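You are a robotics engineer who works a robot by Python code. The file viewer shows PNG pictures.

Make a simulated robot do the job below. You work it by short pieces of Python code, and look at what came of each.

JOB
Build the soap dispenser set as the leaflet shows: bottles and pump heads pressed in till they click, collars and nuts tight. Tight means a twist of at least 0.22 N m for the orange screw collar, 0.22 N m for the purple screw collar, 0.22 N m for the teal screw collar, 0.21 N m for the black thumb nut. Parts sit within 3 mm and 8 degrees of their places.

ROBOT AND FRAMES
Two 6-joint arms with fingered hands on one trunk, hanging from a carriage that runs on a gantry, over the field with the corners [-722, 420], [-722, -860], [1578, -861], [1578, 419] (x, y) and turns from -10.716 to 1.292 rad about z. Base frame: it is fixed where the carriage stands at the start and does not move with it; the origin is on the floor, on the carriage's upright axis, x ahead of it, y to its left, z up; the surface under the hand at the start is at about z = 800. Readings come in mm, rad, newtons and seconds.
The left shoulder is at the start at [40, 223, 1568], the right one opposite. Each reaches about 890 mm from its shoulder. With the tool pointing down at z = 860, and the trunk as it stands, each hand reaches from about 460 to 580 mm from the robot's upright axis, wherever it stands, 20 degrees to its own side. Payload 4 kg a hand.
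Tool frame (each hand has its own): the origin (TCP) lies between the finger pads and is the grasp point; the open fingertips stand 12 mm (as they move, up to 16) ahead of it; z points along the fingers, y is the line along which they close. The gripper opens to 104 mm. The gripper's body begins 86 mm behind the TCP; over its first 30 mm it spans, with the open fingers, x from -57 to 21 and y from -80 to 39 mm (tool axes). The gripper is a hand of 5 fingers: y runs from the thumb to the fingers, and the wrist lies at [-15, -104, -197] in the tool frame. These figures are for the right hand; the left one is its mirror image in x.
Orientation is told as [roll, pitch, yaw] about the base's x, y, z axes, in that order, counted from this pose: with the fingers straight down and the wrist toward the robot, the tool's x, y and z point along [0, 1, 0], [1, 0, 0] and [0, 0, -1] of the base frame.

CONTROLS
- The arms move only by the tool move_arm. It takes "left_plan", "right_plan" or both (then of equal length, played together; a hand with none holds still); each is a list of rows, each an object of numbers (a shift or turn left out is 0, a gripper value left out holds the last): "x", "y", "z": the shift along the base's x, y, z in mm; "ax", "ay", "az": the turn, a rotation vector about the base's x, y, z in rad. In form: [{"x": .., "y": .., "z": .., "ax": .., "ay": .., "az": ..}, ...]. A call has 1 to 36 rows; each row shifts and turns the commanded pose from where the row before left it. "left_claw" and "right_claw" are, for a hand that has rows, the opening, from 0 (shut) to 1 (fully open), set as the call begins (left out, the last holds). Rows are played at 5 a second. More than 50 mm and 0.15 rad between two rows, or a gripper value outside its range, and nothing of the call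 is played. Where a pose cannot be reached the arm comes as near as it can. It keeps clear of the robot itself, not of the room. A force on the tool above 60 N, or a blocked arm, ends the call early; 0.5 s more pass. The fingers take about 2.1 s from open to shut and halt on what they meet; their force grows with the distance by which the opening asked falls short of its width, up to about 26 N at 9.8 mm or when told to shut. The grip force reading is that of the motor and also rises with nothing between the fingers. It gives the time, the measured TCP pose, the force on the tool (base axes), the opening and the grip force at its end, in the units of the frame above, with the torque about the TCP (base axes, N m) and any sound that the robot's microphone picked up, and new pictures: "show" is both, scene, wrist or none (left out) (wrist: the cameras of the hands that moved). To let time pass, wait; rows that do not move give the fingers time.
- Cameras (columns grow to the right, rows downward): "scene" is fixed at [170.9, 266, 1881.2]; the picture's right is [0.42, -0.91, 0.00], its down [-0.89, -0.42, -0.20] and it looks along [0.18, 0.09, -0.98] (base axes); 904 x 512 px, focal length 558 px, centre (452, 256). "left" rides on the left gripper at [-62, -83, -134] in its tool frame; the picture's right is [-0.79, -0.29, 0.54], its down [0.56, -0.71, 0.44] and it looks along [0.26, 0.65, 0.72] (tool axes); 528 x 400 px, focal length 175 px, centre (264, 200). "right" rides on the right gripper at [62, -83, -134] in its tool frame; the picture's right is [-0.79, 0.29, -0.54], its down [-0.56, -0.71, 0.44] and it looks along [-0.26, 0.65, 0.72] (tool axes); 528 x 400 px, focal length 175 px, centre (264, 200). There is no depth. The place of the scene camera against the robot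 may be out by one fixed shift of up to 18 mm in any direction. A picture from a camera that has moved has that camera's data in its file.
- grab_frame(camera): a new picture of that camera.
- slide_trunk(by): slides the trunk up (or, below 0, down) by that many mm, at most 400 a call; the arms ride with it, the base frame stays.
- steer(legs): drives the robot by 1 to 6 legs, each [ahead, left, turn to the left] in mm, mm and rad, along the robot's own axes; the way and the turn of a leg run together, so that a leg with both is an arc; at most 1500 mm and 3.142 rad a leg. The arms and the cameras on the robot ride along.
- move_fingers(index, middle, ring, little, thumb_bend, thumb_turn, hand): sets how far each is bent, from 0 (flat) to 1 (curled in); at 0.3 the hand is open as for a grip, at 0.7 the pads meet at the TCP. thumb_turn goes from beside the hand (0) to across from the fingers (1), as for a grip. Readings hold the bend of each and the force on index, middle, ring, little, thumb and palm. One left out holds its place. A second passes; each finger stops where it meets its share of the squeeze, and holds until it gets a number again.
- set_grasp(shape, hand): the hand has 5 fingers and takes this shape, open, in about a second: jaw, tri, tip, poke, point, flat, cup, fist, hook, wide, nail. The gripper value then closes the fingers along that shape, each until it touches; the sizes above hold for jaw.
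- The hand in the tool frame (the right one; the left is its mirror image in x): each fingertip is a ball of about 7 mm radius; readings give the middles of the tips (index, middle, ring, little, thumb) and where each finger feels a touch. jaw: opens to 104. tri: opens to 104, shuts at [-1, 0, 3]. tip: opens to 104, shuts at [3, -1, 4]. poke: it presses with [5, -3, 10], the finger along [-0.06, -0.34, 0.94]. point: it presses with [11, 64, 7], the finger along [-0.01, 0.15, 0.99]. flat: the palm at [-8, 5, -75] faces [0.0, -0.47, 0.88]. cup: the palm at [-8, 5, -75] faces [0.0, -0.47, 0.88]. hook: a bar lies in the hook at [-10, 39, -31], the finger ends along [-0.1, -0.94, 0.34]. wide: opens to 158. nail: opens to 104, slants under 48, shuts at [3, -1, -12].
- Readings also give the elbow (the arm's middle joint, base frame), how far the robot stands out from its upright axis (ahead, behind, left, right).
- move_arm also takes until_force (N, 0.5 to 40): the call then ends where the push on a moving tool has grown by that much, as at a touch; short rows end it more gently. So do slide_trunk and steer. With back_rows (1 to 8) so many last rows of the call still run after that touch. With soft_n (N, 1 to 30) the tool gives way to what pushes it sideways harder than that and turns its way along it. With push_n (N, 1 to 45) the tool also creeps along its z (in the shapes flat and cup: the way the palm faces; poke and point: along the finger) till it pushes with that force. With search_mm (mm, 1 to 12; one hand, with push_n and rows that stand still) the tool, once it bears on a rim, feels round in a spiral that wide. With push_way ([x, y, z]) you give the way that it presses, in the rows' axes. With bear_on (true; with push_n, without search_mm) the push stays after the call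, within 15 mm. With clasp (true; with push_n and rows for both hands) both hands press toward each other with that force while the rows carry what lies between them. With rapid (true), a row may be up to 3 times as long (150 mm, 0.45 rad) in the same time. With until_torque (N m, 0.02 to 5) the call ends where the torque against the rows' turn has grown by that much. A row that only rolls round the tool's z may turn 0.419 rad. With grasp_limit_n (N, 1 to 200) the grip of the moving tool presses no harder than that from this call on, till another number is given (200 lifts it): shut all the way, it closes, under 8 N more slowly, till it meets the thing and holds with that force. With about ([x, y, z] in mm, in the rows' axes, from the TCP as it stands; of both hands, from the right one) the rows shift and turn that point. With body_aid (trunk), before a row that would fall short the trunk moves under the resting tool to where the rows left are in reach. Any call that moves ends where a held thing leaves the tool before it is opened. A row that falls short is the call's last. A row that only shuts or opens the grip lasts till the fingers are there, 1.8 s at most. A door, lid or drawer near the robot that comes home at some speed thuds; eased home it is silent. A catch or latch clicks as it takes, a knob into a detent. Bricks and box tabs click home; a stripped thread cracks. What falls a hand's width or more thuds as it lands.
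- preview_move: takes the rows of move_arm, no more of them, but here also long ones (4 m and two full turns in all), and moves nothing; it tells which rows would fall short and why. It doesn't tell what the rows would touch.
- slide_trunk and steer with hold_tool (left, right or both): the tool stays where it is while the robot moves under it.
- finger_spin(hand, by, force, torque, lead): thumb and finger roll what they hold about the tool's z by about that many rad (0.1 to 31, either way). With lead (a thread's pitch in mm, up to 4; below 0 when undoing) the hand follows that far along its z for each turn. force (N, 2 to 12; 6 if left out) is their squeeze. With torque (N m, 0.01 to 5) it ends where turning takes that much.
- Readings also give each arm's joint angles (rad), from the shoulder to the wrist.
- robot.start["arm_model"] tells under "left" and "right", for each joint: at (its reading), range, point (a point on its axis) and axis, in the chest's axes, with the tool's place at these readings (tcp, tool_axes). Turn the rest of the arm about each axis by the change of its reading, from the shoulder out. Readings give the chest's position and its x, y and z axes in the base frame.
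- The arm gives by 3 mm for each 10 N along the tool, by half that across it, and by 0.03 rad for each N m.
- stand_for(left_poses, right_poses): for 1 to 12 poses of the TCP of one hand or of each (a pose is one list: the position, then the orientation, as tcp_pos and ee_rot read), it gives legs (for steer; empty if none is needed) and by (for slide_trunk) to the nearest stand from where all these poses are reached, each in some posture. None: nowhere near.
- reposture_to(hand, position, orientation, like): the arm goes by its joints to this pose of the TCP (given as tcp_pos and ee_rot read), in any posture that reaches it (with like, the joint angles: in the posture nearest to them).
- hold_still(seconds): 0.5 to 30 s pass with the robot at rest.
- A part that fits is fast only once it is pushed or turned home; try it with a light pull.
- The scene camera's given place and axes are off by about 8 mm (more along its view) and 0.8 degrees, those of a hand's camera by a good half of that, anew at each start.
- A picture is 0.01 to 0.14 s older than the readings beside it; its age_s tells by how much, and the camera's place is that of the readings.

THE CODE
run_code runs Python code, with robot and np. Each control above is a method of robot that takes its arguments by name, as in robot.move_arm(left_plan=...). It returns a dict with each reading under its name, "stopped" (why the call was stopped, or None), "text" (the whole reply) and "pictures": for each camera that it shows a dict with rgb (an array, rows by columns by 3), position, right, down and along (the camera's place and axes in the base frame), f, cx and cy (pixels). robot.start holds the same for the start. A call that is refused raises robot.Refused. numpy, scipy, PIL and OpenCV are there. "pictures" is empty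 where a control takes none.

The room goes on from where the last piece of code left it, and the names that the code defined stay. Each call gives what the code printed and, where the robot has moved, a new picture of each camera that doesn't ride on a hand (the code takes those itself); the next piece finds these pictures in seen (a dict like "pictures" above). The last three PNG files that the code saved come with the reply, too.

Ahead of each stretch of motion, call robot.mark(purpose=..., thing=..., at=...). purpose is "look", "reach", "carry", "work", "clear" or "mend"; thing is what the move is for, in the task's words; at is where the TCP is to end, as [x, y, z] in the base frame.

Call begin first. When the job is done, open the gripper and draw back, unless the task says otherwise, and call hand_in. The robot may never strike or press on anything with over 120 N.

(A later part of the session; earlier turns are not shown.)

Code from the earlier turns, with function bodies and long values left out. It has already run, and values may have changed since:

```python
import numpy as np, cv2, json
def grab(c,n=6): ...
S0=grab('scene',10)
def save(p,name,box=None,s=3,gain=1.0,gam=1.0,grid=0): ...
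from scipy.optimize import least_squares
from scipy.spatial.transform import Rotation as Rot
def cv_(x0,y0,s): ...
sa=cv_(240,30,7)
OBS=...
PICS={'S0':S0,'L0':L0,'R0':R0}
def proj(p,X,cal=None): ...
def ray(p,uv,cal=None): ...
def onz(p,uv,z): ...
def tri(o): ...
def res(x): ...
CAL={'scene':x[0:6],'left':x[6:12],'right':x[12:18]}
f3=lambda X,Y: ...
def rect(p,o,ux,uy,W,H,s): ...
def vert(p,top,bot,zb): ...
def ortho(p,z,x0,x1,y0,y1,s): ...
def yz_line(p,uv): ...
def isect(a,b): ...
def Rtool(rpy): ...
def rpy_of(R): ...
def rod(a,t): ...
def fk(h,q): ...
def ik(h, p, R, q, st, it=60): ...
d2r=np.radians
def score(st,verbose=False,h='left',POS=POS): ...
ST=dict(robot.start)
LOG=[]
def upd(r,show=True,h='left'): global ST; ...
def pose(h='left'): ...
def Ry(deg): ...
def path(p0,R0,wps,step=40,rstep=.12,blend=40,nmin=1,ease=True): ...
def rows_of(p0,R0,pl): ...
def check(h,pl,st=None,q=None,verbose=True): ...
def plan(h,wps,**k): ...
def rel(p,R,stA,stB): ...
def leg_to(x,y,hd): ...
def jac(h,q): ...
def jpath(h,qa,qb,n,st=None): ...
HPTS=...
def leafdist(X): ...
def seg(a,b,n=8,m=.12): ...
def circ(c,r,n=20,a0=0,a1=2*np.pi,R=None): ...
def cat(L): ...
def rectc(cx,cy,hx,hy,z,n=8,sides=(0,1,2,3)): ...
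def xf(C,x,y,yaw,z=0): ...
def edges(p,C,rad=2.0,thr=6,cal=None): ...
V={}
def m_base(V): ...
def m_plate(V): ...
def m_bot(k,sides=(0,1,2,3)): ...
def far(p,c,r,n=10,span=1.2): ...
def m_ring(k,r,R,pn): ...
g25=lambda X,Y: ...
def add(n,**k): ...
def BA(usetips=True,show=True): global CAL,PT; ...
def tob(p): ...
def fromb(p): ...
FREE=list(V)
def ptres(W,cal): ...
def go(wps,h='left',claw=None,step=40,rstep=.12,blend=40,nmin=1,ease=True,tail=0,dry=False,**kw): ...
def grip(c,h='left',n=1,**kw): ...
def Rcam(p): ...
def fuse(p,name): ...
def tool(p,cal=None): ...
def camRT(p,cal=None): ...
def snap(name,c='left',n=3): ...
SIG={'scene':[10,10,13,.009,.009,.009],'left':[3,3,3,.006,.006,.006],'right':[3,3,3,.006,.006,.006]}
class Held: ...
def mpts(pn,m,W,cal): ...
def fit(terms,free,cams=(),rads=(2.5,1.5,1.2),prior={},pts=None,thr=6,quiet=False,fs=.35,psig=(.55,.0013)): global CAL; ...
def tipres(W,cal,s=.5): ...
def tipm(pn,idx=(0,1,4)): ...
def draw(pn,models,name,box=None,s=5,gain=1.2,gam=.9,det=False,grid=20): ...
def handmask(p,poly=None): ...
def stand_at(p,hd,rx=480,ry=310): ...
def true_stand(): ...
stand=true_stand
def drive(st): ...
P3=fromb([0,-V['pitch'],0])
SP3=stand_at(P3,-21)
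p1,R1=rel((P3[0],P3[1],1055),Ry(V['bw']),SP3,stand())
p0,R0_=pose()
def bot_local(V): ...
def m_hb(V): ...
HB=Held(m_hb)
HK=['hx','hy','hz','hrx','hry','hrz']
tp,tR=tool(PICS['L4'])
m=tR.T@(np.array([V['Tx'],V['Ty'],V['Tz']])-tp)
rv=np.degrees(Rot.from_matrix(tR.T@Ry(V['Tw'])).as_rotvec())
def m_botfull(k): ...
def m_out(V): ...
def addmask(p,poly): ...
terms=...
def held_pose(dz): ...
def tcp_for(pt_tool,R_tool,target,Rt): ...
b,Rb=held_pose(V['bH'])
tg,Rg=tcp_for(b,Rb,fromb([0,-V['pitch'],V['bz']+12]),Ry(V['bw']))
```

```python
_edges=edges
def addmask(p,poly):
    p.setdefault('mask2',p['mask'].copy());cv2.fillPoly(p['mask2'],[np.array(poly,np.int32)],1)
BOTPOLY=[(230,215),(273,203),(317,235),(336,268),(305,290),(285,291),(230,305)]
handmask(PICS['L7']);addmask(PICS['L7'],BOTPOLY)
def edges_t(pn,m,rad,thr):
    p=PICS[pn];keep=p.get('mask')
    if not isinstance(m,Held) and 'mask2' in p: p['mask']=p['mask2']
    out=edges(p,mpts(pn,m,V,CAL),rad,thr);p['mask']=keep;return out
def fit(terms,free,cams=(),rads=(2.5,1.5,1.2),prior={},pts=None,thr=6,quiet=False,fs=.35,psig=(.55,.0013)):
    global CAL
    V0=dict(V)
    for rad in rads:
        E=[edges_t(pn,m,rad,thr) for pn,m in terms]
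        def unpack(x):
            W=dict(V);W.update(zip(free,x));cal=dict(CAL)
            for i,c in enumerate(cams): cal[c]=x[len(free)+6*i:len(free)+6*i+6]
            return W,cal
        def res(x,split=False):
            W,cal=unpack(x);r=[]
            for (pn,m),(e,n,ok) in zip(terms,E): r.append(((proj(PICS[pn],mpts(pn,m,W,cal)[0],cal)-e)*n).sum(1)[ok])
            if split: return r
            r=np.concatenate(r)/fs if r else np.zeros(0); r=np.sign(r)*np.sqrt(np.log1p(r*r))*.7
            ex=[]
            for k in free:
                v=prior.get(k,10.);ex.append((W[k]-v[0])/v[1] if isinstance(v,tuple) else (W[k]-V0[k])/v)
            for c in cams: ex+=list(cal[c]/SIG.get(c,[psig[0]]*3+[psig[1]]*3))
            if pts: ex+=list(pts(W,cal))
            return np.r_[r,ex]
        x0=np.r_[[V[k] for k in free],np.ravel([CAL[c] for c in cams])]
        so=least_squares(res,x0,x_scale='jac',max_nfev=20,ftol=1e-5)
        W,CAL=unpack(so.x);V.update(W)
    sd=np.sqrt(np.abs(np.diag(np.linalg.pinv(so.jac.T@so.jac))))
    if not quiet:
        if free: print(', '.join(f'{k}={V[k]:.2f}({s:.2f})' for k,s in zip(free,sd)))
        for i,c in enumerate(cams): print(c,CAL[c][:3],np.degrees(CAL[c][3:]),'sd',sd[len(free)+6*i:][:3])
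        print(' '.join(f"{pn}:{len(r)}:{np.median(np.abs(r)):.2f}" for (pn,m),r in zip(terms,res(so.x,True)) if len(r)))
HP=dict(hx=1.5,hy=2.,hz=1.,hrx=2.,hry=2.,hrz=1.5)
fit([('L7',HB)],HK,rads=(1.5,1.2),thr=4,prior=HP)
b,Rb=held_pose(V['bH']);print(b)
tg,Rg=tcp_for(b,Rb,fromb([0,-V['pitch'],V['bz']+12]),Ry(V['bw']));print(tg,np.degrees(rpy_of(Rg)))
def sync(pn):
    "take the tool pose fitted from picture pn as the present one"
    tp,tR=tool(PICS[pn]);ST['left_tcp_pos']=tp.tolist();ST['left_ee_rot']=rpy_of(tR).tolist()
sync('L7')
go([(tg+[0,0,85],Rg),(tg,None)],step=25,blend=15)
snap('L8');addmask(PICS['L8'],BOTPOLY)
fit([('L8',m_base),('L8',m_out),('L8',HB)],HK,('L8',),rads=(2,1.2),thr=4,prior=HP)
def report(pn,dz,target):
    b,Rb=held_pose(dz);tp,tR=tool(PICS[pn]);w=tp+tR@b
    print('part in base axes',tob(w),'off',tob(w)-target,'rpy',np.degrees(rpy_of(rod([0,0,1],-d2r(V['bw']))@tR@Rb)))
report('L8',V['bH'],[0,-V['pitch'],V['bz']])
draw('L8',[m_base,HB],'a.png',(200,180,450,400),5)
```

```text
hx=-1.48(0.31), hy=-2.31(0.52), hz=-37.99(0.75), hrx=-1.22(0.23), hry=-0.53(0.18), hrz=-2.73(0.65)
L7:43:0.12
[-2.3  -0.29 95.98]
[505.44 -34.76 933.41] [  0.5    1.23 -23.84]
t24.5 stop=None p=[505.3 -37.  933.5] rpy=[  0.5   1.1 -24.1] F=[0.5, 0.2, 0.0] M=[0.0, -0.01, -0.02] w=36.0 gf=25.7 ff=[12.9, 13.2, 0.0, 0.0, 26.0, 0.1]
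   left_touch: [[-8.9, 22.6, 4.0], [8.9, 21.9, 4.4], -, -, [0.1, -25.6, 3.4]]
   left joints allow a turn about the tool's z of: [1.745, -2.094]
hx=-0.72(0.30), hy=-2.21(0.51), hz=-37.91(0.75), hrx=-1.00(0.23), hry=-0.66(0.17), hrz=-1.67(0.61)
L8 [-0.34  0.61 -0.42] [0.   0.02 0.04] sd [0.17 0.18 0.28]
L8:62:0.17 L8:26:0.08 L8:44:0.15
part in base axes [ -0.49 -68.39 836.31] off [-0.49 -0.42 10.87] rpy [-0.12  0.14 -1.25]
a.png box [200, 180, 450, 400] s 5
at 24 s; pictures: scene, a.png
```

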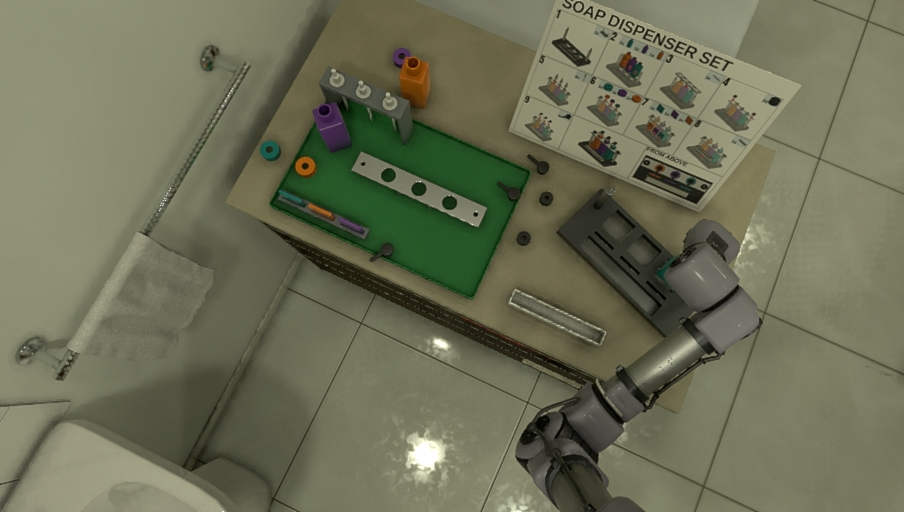

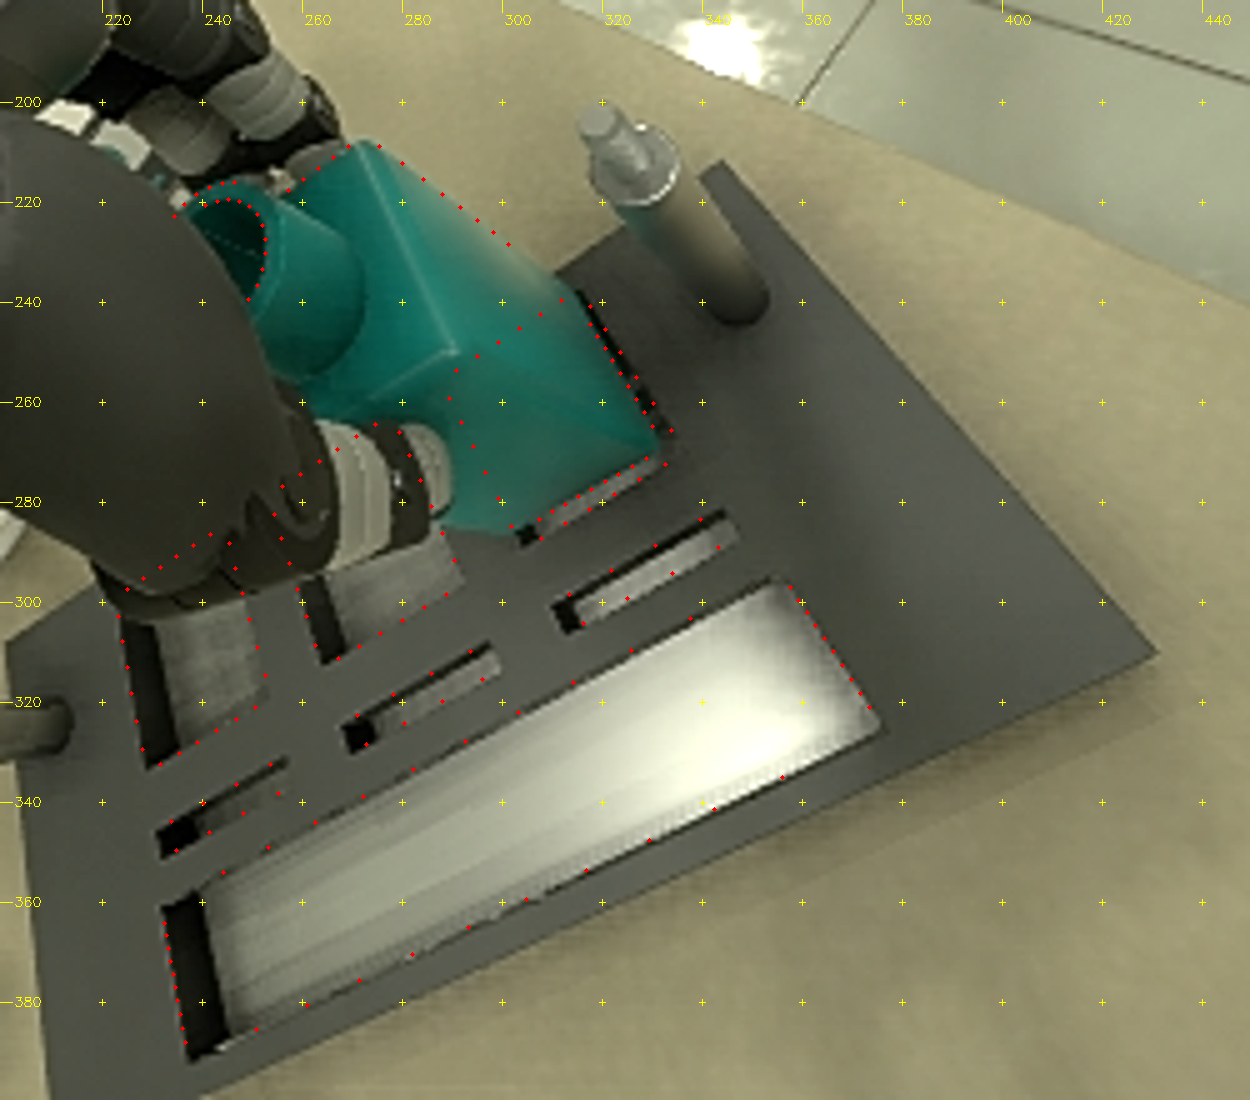

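```python
sync('L8')
b,Rb=held_pose(V['bH'])
tg,Rg=tcp_for(b,Rb,fromb([0,-V['pitch'],V['bz']]),Ry(V['bw']))
robot.mark(purpose='work',thing='teal bottle',at=(tg-[0,0,16]).tolist())
go([(tg+[0,0,5],Rg),(tg-[0,0,24],None)],step=3,blend=1,ease=False,until_force=6)
print('bottom z',pose()[0][2]-b[2],'depth',V['bz']-(pose()[0][2]-b[2]))
```

```text
t26.1 stop=stopped in row 6 (left hand): the force on the tool changed by as much as was asked; the commanded pose now lies on the row's line, as far along as the tool got p=[503.6 -36.1 923.4] rpy=[  0.5   1.1 -22.8] F=[-0.2, -0.3, 0.7] M=[0.0, 0.01, 0.02] w=36.0 gf=26.0 ff=[13.4, 12.9, 0.1, 0.0, 26.6, 0.0]
   left_touch: [[-7.7, 22.4, 3.9], [10.4, 21.7, 3.9], -, -, [0.3, -25.6, 3.3]]
   left joints allow a turn about the tool's z of: [1.745, -2.094]
   stopped in row 6 (left hand): the force on the tool changed by as much as was asked; the commanded pose now lies on the row's line, as far along as the tool got
bottom z 827.3324169527406 depth -1.8933116542806374
at 26 s; pictures: scene
```

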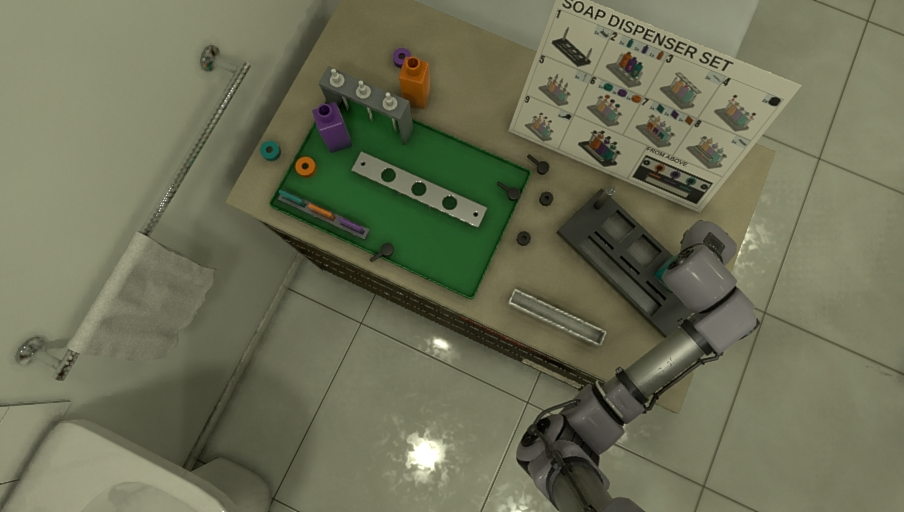

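```python
snap('L9',n=5);addmask(PICS['L9'],BOTPOLY)
fit([('L9',m_base),('L9',m_out),('L9',HB)],HK,('L9',),rads=(2,1.2),thr=4,prior=HP)
report('L9',V['bH'],[0,-V['pitch'],V['bz']])
save(PICS['L9'],'a.png',(285,220,355,305),16,1.5,.8,10)
save(PICS['L8'],'b.png',(285,220,355,305),16,1.5,.8,10)
```

```text
hx=-0.68(0.30), hy=-2.10(0.51), hz=-37.85(0.74), hrx=-0.94(0.23), hry=-0.86(0.18), hrz=-1.41(0.60)
L9 [ 1.    0.43 -0.28] [-0.01 -0.02  0.01] sd [0.17 0.17 0.28]
L9:56:0.11 L9:27:0.16 L9:43:0.09
part in base axes [ -0.35 -67.78 827.  ] off [-0.35  0.19  1.56] rpy [-0.43  0.23 -0.25]
at 26 s; pictures: a.png, b.png
```

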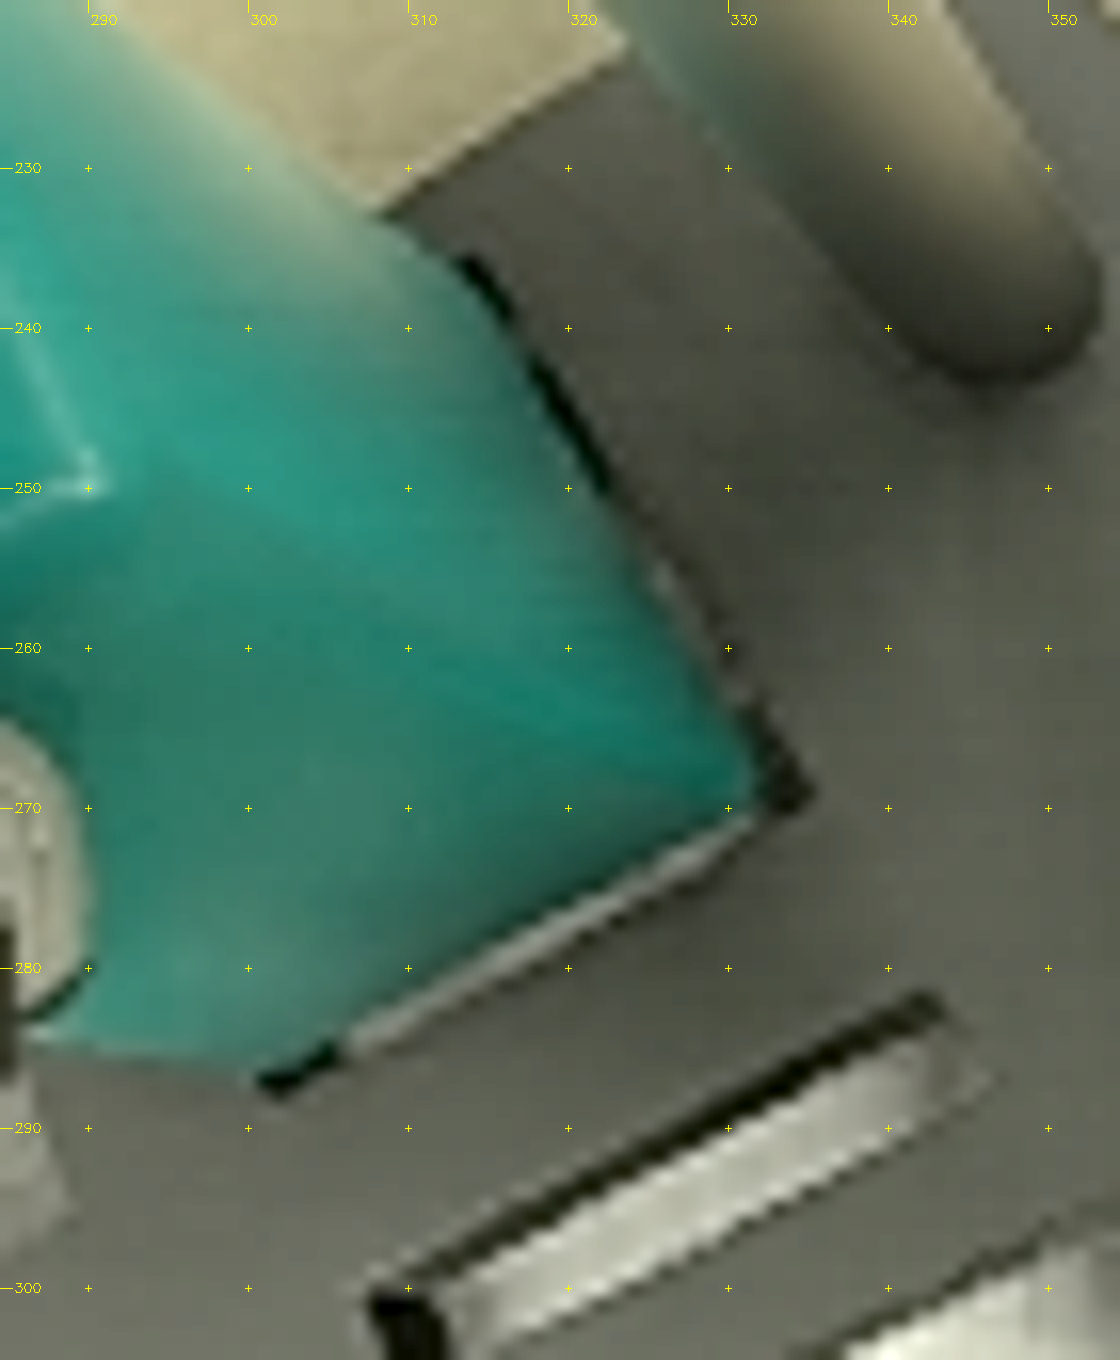

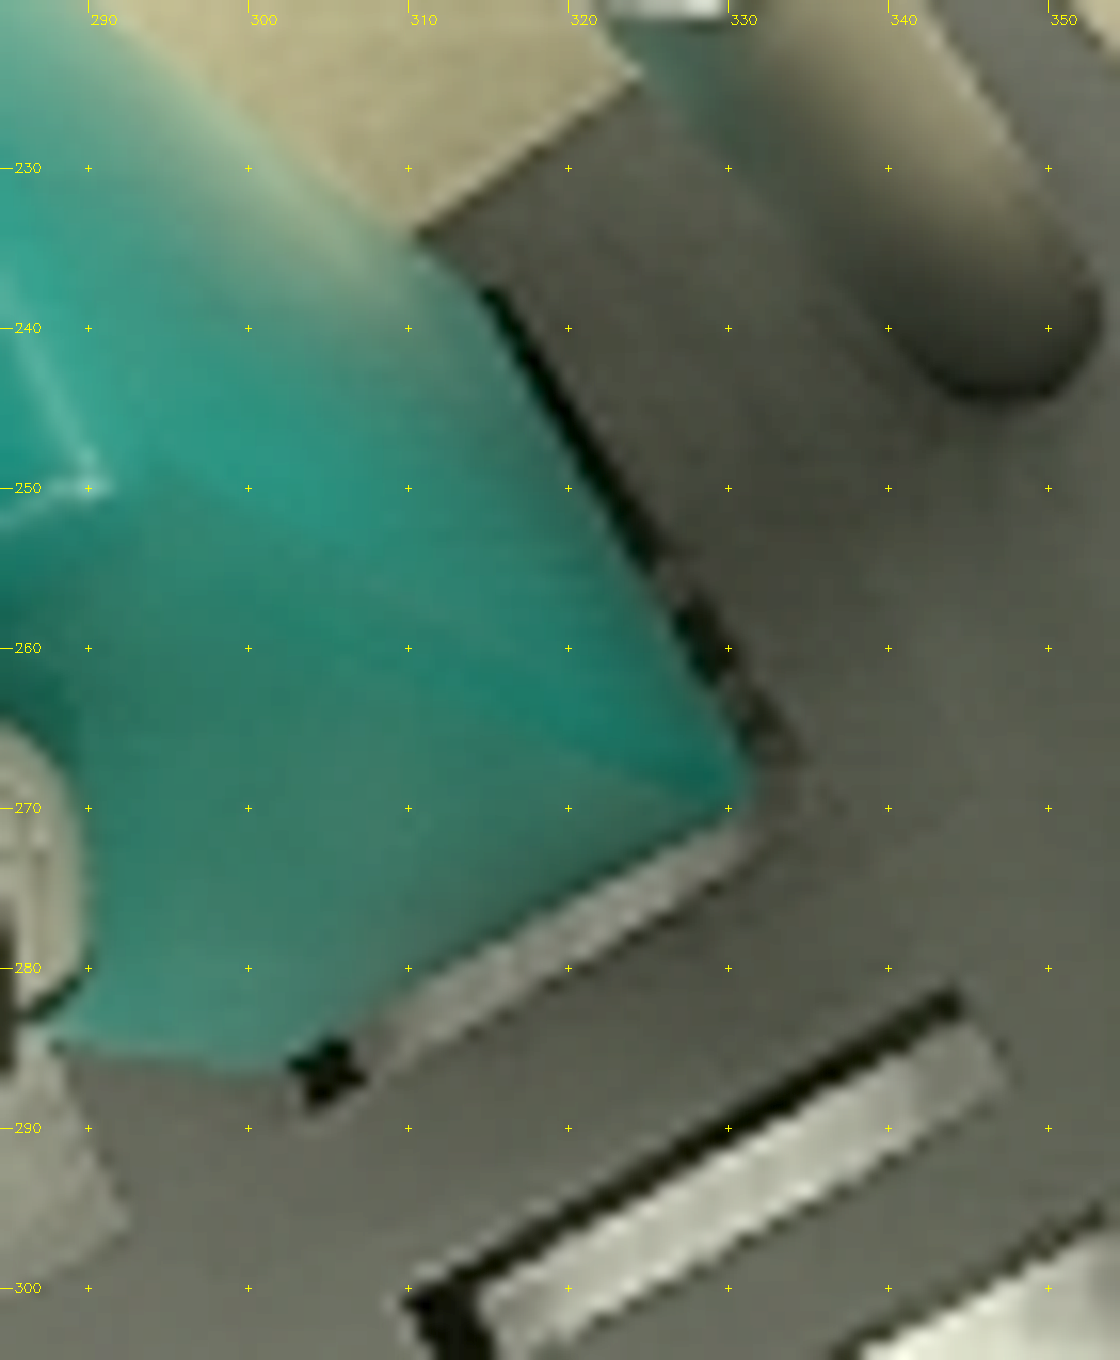

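```python
def bvec(x,y,z=0): return rod([0,0,1],d2r(V['bw']))@np.array([x,y,z],float)
def row(d,a=(0,0,0)): return dict(x=float(d[0]),y=float(d[1]),z=float(d[2]),ax=float(a[0]),ay=float(a[1]),az=float(a[2]))
Z=dict(x=0.)
def mv(rows,h='left',claw=None,**kw):
    a={h+'_plan':rows}
    if claw is not None: a[h+'_claw']=claw
    return upd(robot.move_arm(**a,**kw),h=h)
mv([row(bvec(-.65,-.45))]*2+[Z]*4,push_n=5)
print('bottom z',pose()[0][2]-b[2])
```

```text
t27.7 stop=None p=[504.1 -34.8 913.5] rpy=[  0.6   1.  -22.7] F=[0.2, 0.1, -1.2] M=[-0.03, -0.04, 0.0] w=35.9 gf=25.6 ff=[13.8, 12.9, 0.0, 0.0, 26.2, 0.0]
   left_mean force: [0.22, -0.24, -0.18]
   left_touch: [[-8.2, 21.8, 3.6], [9.8, 21.7, 3.5], -, -, [0.2, -26.3, 2.7]]
   right_mean force: [0.22, 0.26, 0.13]
   left joints allow a turn about the tool's z of: [1.92, -2.269]
bottom z 817.4324169527406
at 28 s; pictures: scene
```

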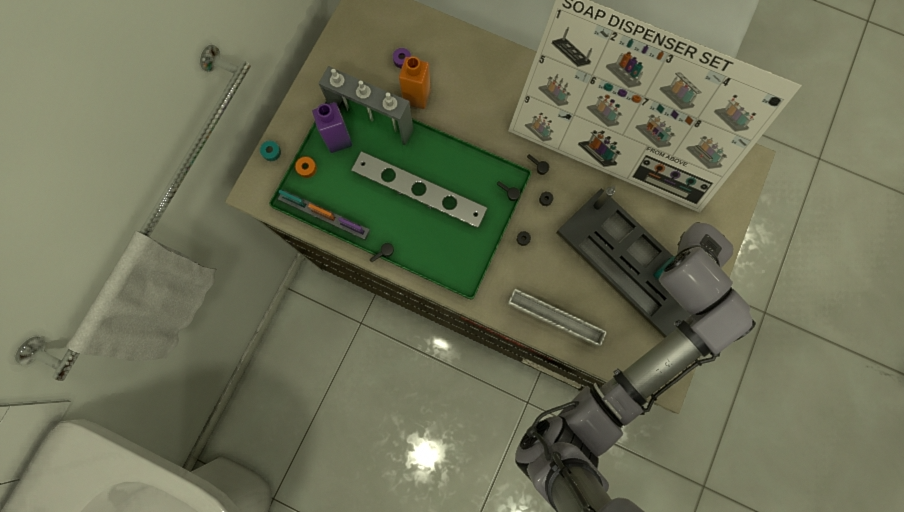

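```python
mv([Z]*8,push_n=20)
print('bottom z',pose()[0][2]-b[2]);print(LOG[-1]['text'][-700:])
```

```text
t29.4 stop=None p=[504.7 -35.8 904.9] rpy=[  0.5   0.8 -22.9] F=[-7.7, -3.7, 20.7] M=[0.06, 0.16, 0.0] w=36.4 gf=26.0 ff=[12.4, 12.1, 0.1, 0.1, 29.7, 0.0]
   left_mean force: [-4.25, -2.24, 14.05]
   left_touch: [[-8.4, 21.4, 4.2], [10.2, 21.0, 3.0], -, -, [-0.4, -26.8, 3.3]]
   right_mean force: [-0.04, 0.02, -0.2]
   left joints allow a turn about the tool's z of: [1.92, -2.269]
   heard: snap
bottom z 808.8324169527406
.8
right_finger_force: 0.1
right_shape: jaw
right_bend: [0.3, 0.3, 0.3, 0.3, 0.3, 0.98]
right_finger forces: [0.0, 0.0, 0.0, 0.1, 0.0, 0.0]
right_fingertips: [[10.3, 58.0, 3.2], [-10.4, 58.0, 5.0], [-31.0, 59.1, 0.0], [-55.1, 55.2, -17.9], [-0.1, -59.6, 2.2]]
right_joint angles: [-0.304, 0.428, 0.0, 2.203, 2.423, 1.107, -2.423]
right_elbow: [-218.0, -485.7, 1079.8]
left joints allow a turn about the tool's z of: [1.92, -2.269]
trunk travel left (down, up): [-564.0, 236.0]
robot x, y, heading: [-58.3, -153.5, -0.384]
stands out: [542.0, 94.0, 383.0, 463.0]
chest position: [-61.0, -153.7, 1389.9]
chest axes: [[0.9267, -0.3759, 0.0003], [0.3759, 0.9267, 0.0], [-0.0003, 0.0001, 1.0]]
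heard: snap
at 29 s; pictures: scene
```

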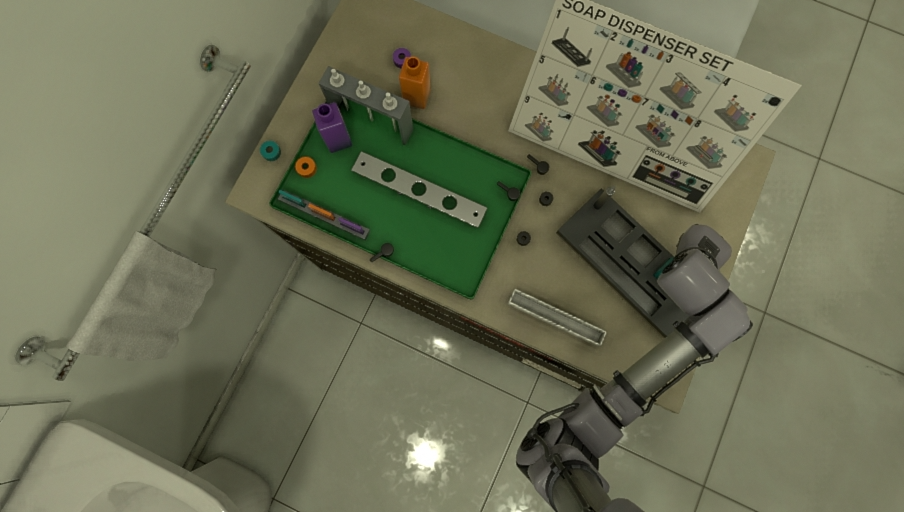

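```python
mv([row((0,0,2.3))]*3+[Z]*2)
```

```text
t30.5 stop=None p=[504.4 -37.1 906.5] rpy=[  0.5   0.8 -22.9] F=[-0.8, -3.9, 6.2] M=[0.01, 0.03, 0.02] w=36.3 gf=26.5 ff=[13.6, 13.1, 0.0, 0.0, 25.9, 0.0]
   left_mean force: [-0.74, -3.69, 6.55]
   left_touch: [[-8.2, 21.6, 4.1], [9.6, 20.2, 4.2], -, -, [-0.6, -26.6, 3.2]]
   right_mean force: [-0.14, -0.42, -0.5]
   left joints allow a turn about the tool's z of: [1.92, -2.269]
at 31 s; pictures: scene
```

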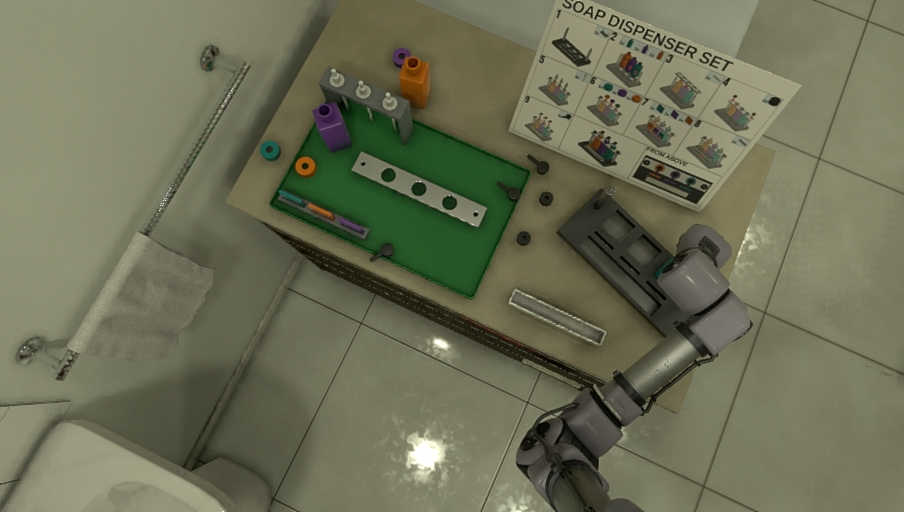

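```python
mv([row((0,0,2.5))]*2+[Z]*2)
snap('L10');addmask(PICS['L10'],BOTPOLY)
fit([('L10',m_base),('L10',m_out)],[],('L10',),rads=(2,1.2),thr=4)
print(tool(PICS['L10'])[0])
```

```text
t31.4 stop=None p=[503.3 -36.7 906.6] rpy=[  0.5   0.9 -22.9] F=[2.7, -2.8, -4.4] M=[-0.06, -0.13, -0.05] w=35.9 gf=26.2 ff=[14.1, 13.8, 0.1, 0.0, 24.2, 0.1]
   left_mean force: [2.95, -3.1, -4.99]
   left_touch: [[-8.1, 22.3, 4.2], [10.1, 22.7, 3.6], -, -, [-0.6, -25.8, 3.1]]
   right_mean force: [0.31, -0.15, -0.24]
   left joints allow a turn about the tool's z of: [1.92, -2.269]
L10 [ 0.09  0.59 -0.45] [-0.02  0.01  0.  ] sd [0.15 0.16 0.26]
L10:59:0.15 L10:26:0.08
[503.47 -35.86 906.65]
at 31 s; pictures: scene
```

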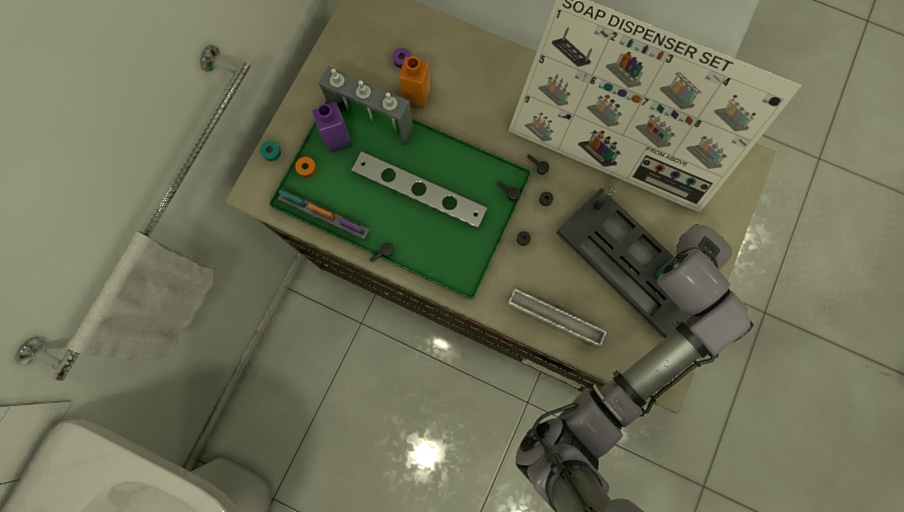

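```python
def steer_samples(st,n=12):
    s0=stand();x0,y0,h0,z0=s0;a,l,th=leg_to(*st[:3]);out=[]
    for u in np.linspace(0,1,n):
        t_=th*u
        Vm=np.array([[np.sin(t_),-(1-np.cos(t_))],[1-np.cos(t_),np.sin(t_)]])/th if abs(th)>1e-4 else np.eye(2)*u
        d=rod([0,0,1],h0)[:2,:2]@(Vm@[a,l]);out.append((x0+d[0],y0+d[1],h0+t_,z0))
    return out
def right_clear(st,top=1000):
    p,R=pose('right');best=1e9;lf=1e9
    for s in steer_samples(st):
        p2,R2=rel(p,R,stand(),s);X=p2+np.vstack([HPTS,[[-15,-104,-197]]])@R2.T
        B=np.array([tob(x) for x in X]);d=np.maximum(np.maximum([-30,-140,0]-B,B-[30,140,top]),0)
        best=min(best,np.linalg.norm(d,axis=1).min());lf=min(lf,leafdist(X))
    print('right hand: to assembly %.0f, to leaflet %.0f, end'%(best,lf),p2.round(),'lowest',X[:,2].min().round())
for n in('rackFR','rackBR','pump3'): print(n,tri(OBS[n]))
zr=tri(OBS['rackFR'])[2];print([onz(S0,u,zr) for u in(sa(552,372),sa(622,252))])
SPU=(0,130,d2r(8),stand()[3]);right_clear(SPU,945)
pu=np.array([V['Px'],V['Py'],1015.])
check('left',[(pu,Ry(45.6)),(pu-[0,0,115],Ry(45.6))],SPU,[0,.4,0,1.3,0,-.9,0])
p1,R1=rel(pu,Ry(45.6),SPU,stand());print(p1,np.degrees(rpy_of(R1)),leafdist(p1+(HPTS*[-1,1,1])@R1.T))
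print([rel(p1,R1,stand(),s)[0].round() for s in steer_samples(SPU,6)],[round(leafdist(rel(p1,R1,stand(),s)[0]+(HPTS*[-1,1,1])@rel(p1,R1,stand(),s)[1].T)) for s in steer_samples(SPU,6)])
```

```text
rackFR [532.57 550.27 927.78]
rackBR [572.78 549.94 927.67]
pump3 [551.94 579.19 963.89]
[array([533.07, 719.11, 927.78]), array([572.31, 718.61, 927.78])]
right hand: to assembly 96, to leaflet 269, end [ 487. -216.  997.] lowest 961.0
left n=2 err=0.0 margin=0.58 maxjump=0.62 q=[ 0.29  0.33  1.32 -0.07 -1.09  0.66] elbow=[ 114.  483. 1087.] elbow max y=510 min z=1087
[ 635.27   78.37 1015.  ] [ 0.    0.   15.52] 69.2019892723736
[array([ 635.,   78., 1015.]), array([ 631.,  204., 1015.]), array([ 613.,  328., 1015.]), array([ 583.,  449., 1015.]), array([ 540.,  567., 1015.]), array([ 485.,  680., 1015.])] [69, 74, 91, 155, 274, 390]
at 31 s; pictures: none, as the robot has not moved
```

```python
sync('L10');p0,R0_=pose()
robot.mark(purpose='clear',thing='teal bottle',at=(p0+[0,0,70]).tolist())
mv([row((0,0,-2))]+[Z]*3,claw=0.62)
robot.mark(purpose='reach',thing='purple bottle',at=[V['Px'],V['Py'],902])
p1,R1=rel(pu,Ry(45.6),SPU,stand())
go([(p0+[0,0,85],None),(p1,R1)],step=40,blend=40,claw=0.56)
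snap('L11');snap('S5','scene')
drive(SPU)
snap('L12');snap('S6','scene')
draw('L12',[m_botfull('P'),m_bot('P')],'a.png',(150,150,400,400),5)
```

```text
t32.7 stop=None p=[502.4 -33.9 904.8] rpy=[  0.5   1.1 -22.8] F=[-0.5, -0.3, 0.0] M=[0.02, -0.01, 0.0] w=63.6 gf=0.1 ff=[0.0, 0.0, 0.1, 0.0, 0.0, 0.1]
   left_mean force: [0.8, -0.96, -0.06]
   right_mean force: [0.01, 0.33, 0.35]
   left joints allow a turn about the tool's z of: [1.92, -2.269]
t35.1 stop=None p=[ 637.2   80.1 1016.6] rpy=[ 0.2  0.  15.6] F=[-0.2, -0.2, -0.4] M=[0.02, -0.01, 0.01] w=58.4 gf=0.0 ff=[0.0, 0.0, 0.0, 0.1, 0.1, 0.1]
   left joints allow a turn about the tool's z of: [2.094, -1.92]
t37.4 stop=None p=[ 486.   675.  1017.5] rpy=[ 0.2  0.1 45.5] F=[-1.1, 0.0, -0.2] M=[-0.01, -0.02, 0.01] w=58.4 gf=0.0 ff=[0.0, 0.0, 0.0, 0.0, 0.1, 0.1]
   stand [  -0.4   123.      0.14 1390.4 ] wanted [   0.    130.      0.14 1390.9 ]
a.png box [150, 150, 400, 400] s 5
at 37 s; pictures: scene, a.png
```

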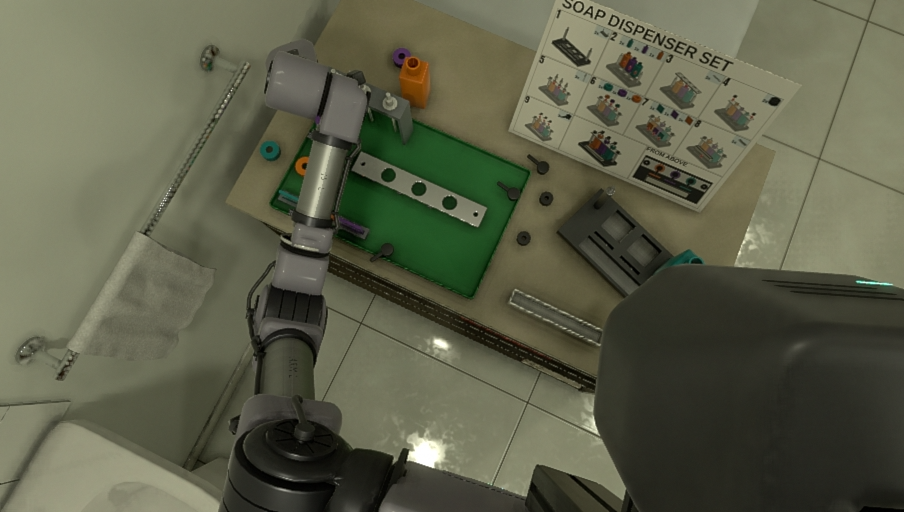

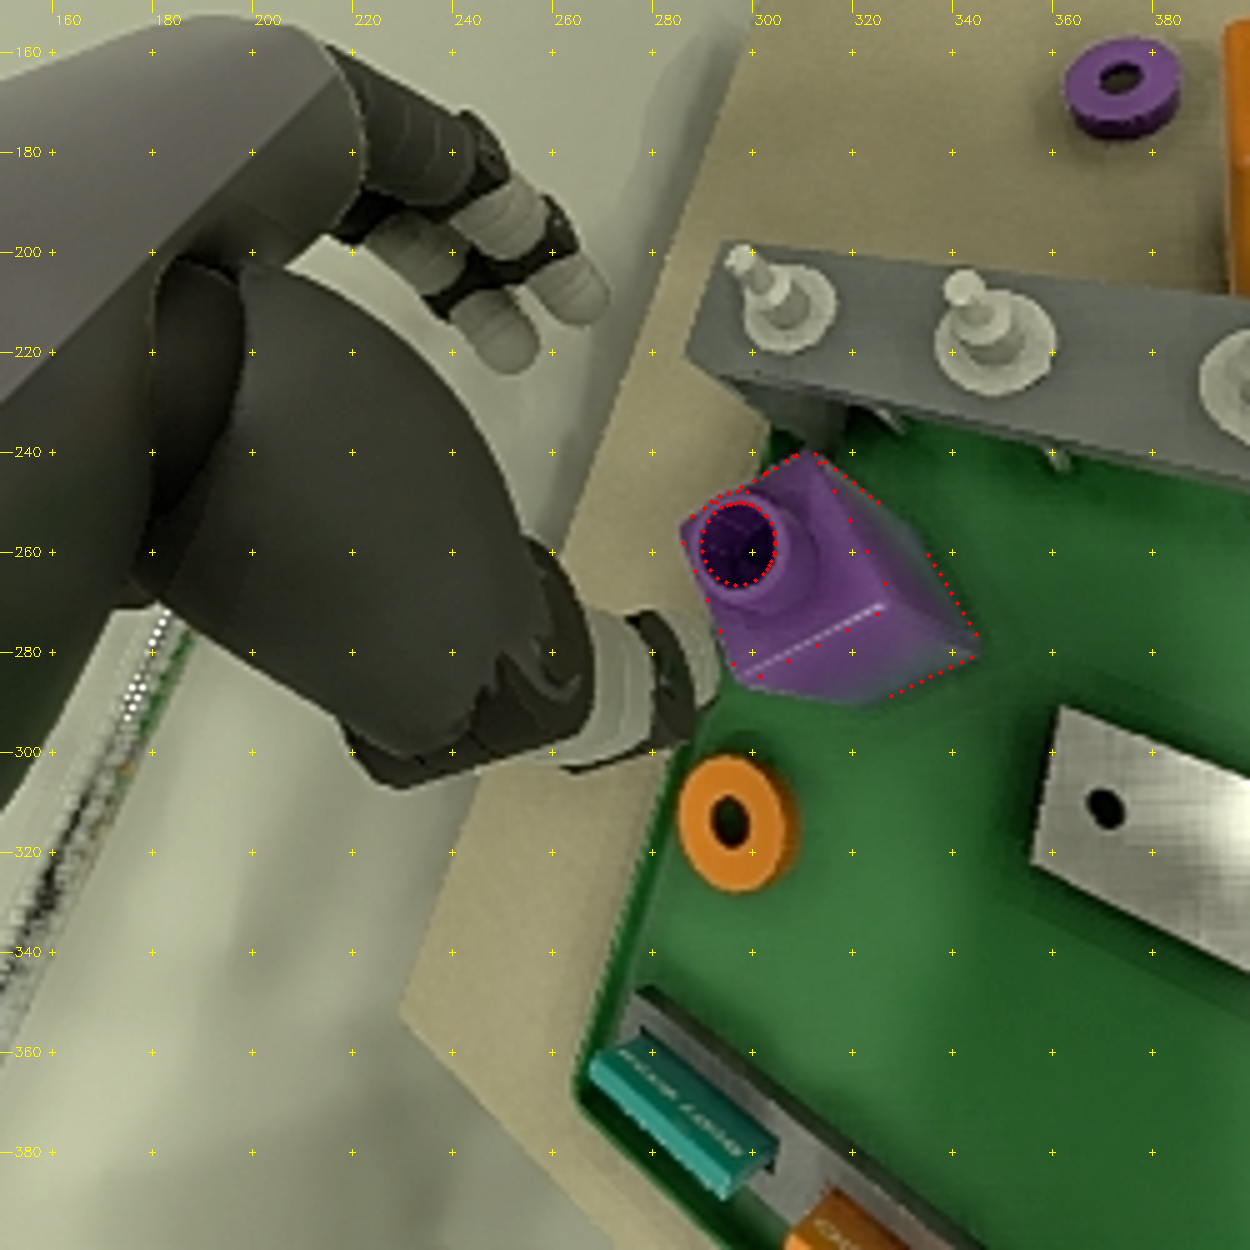

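```python
fit([('L12',m_botfull('P')),('L12',m_bot('P',(3,))),('L12',m_plate),('L12',m_ring('cO','cr','cR','L12')),('L12',m_ring('cP','cr','cR','L12')),('S4',m_bot('P',())),('L3',m_bot('P',()))],['Px','Py','Pw'],('L12',),rads=(1.5,1.2),thr=4)
sync('L12');Rg=Ry(V['Pw'])
g=np.array([V['Px'],V['Py'],903.])+Rg@[1.0,1.0,0]
go([(g+[0,0,60],Rg)],step=25)
go([(g,None)],step=6,ease=False,until_force=2.5)
snap('L13')
draw('L13',[m_botfull('P')],'a.png',(200,150,400,320),6)
```

```text
Px=484.93(0.16), Py=679.64(0.17), Pw=43.72(1.03)
L12 [ 0.42  0.   -0.39] [-0.04  0.   -0.02] sd [0.22 0.24 0.32]
L12:48:0.30 L12:28:0.18 L12:44:0.46 L12:20:0.17 L12:24:0.16 S4:24:0.18 L3:24:0.17
t38.7 stop=None p=[486.1 681.4 963.1] rpy=[ 0.1 -0.2 43.8] F=[0.5, -0.2, 0.6] M=[0.01, 0.0, 0.01] w=58.4 gf=0.1 ff=[0.1, 0.1, 0.1, 0.0, 0.0, 0.1]
   left joints allow a turn about the tool's z of: [1.92, -1.745]
t42.2 stop=None p=[485.6 680.4 903.8] rpy=[ 0.1 -0.2 43.8] F=[-0.2, -0.4, -0.9] M=[-0.01, -0.01, 0.03] w=58.3 gf=0.0 ff=[0.1, 0.0, 0.1, 0.0, 0.0, 0.1]
   left joints allow a turn about the tool's z of: [1.571, -1.571]
a.png box [200, 150, 400, 320] s 6
at 42 s; pictures: scene, a.png
```

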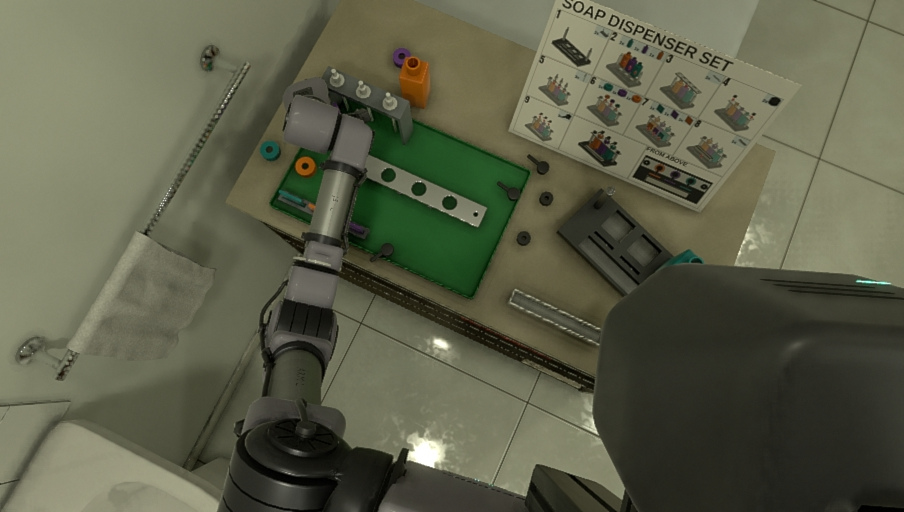

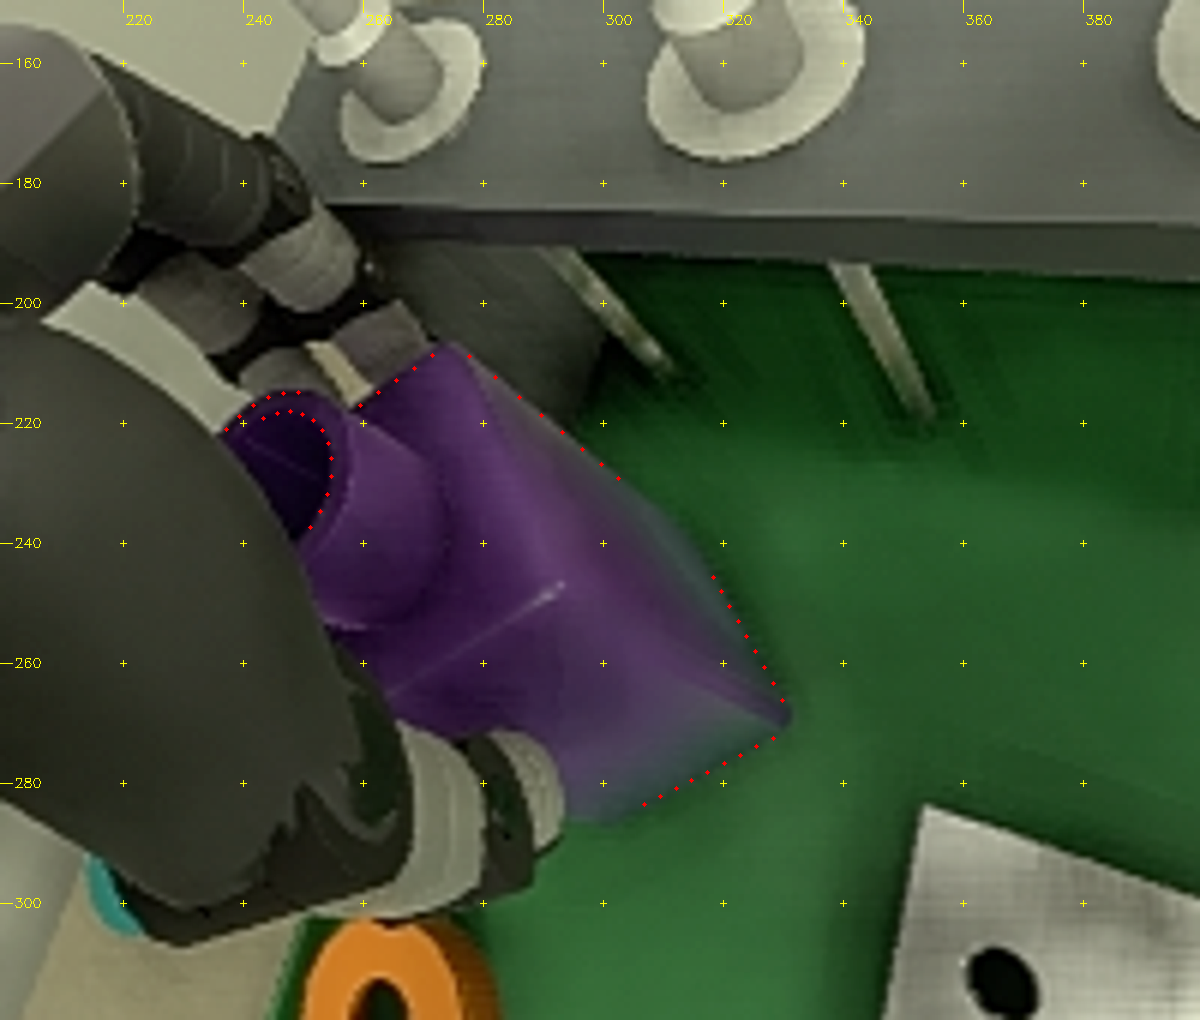

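```python
grip(0,n=4)
P2=fromb([0,0,0]);SP2=stand_at(P2,-21)
robot.mark(purpose='carry',thing='purple bottle',at=[P2[0],P2[1],907])
p0,_=pose()
p1,R1=rel((P2[0],P2[1],1055),Ry(V['bw']),SP2,stand());print(p1)
go([(p0+[-4,0,45],None),((460,640,1020),Ry(33)),(p1,R1)],step=35,blend=35)
snap('L14')
drive(SP2)
snap('L15');addmask(PICS['L15'],BOTPOLY)
V.update(hx=-1,hy=-2.2,hz=-35.5,hrx=-.8,hry=-.3,hrz=-1)
fit([('L15',m_base),('L15',m_out),('L15',HB)],HK,('L15',),rads=(2.5,1.5,1.2),thr=4,prior=HP)
report('L15',V['bH'],[0,0,V['bz']])
draw('L15',[m_base,HB],'a.png',(200,180,450,400),5)
```

```text
t44.0 stop=None p=[485.5 680.4 903.7] rpy=[ 0.1 -0.2 43.8] F=[-0.6, -0.4, 0.1] M=[0.0, 0.01, 0.02] w=38.7 gf=25.3 ff=[12.8, 12.6, 0.1, 0.0, 25.5, 0.1]
   left_mean force: [0.04, 0.13, -0.03]
   left_touch: [[-7.6, 23.9, 4.0], [9.6, 23.8, 2.7], -, -, [0.6, -24.1, 3.1]]
   right_mean force: [0.0, -0.05, 0.17]
   left joints allow a turn about the tool's z of: [1.571, -1.571]
   tips [[-8.1, 28.0, 4.3], [10.1, 28.4, 2.8], [26.9, -5.9, -62.3], [42.1, -9.7, -67.1], [0.6, -29.1, 3.2]]
[ 432.93  495.77 1055.  ]
t46.5 stop=None p=[ 433.3  492.9 1059.5] rpy=[ 0.2 -0.1  7.7] F=[-0.4, 0.0, -0.2] M=[0.01, -0.05, 0.03] w=38.6 gf=25.5 ff=[12.7, 12.5, 0.0, 0.0, 25.1, 0.0]
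   left_touch: [[-7.7, 23.7, 4.9], [10.7, 24.4, 3.5], -, -, [-0.2, -24.3, 2.6]]
   left joints allow a turn about the tool's z of: [1.571, -1.571]
t48.6 stop=None p=[ 525.5   23.7 1058.6] rpy=[  0.1   0.1 -21.7] F=[-0.2, -0.8, -0.6] M=[-0.01, 0.02, 0.0] w=38.6 gf=25.9 ff=[12.5, 12.4, 0.0, 0.1, 24.9, 0.1]
   left_touch: [[-8.7, 24.5, 3.7], [10.2, 24.1, 3.3], -, -, [0.1, -24.6, 3.0]]
   stand [ -32.5   -86.     -0.38 1389.5 ] wanted [ -32.03  -89.13   -0.37 1390.4 ]
hx=-1.76(0.32), hy=-2.09(0.57), hz=-35.95(0.82), hrx=-1.15(0.27), hry=0.86(0.19), hrz=-1.40(0.68)
L15 [ 0.69 -0.78 -0.31] [-0.07 -0.05 -0.01] sd [0.28 0.3  0.35]
L15:89:0.19 L15:27:0.08 L15:38:0.16
part in base axes [ -0.16  -5.32 960.43] off [ -0.16  -5.32 134.99] rpy [ 0.89 -1.11  0.96]
a.png box [200, 180, 450, 400] s 5
at 49 s; pictures: scene, a.png
```

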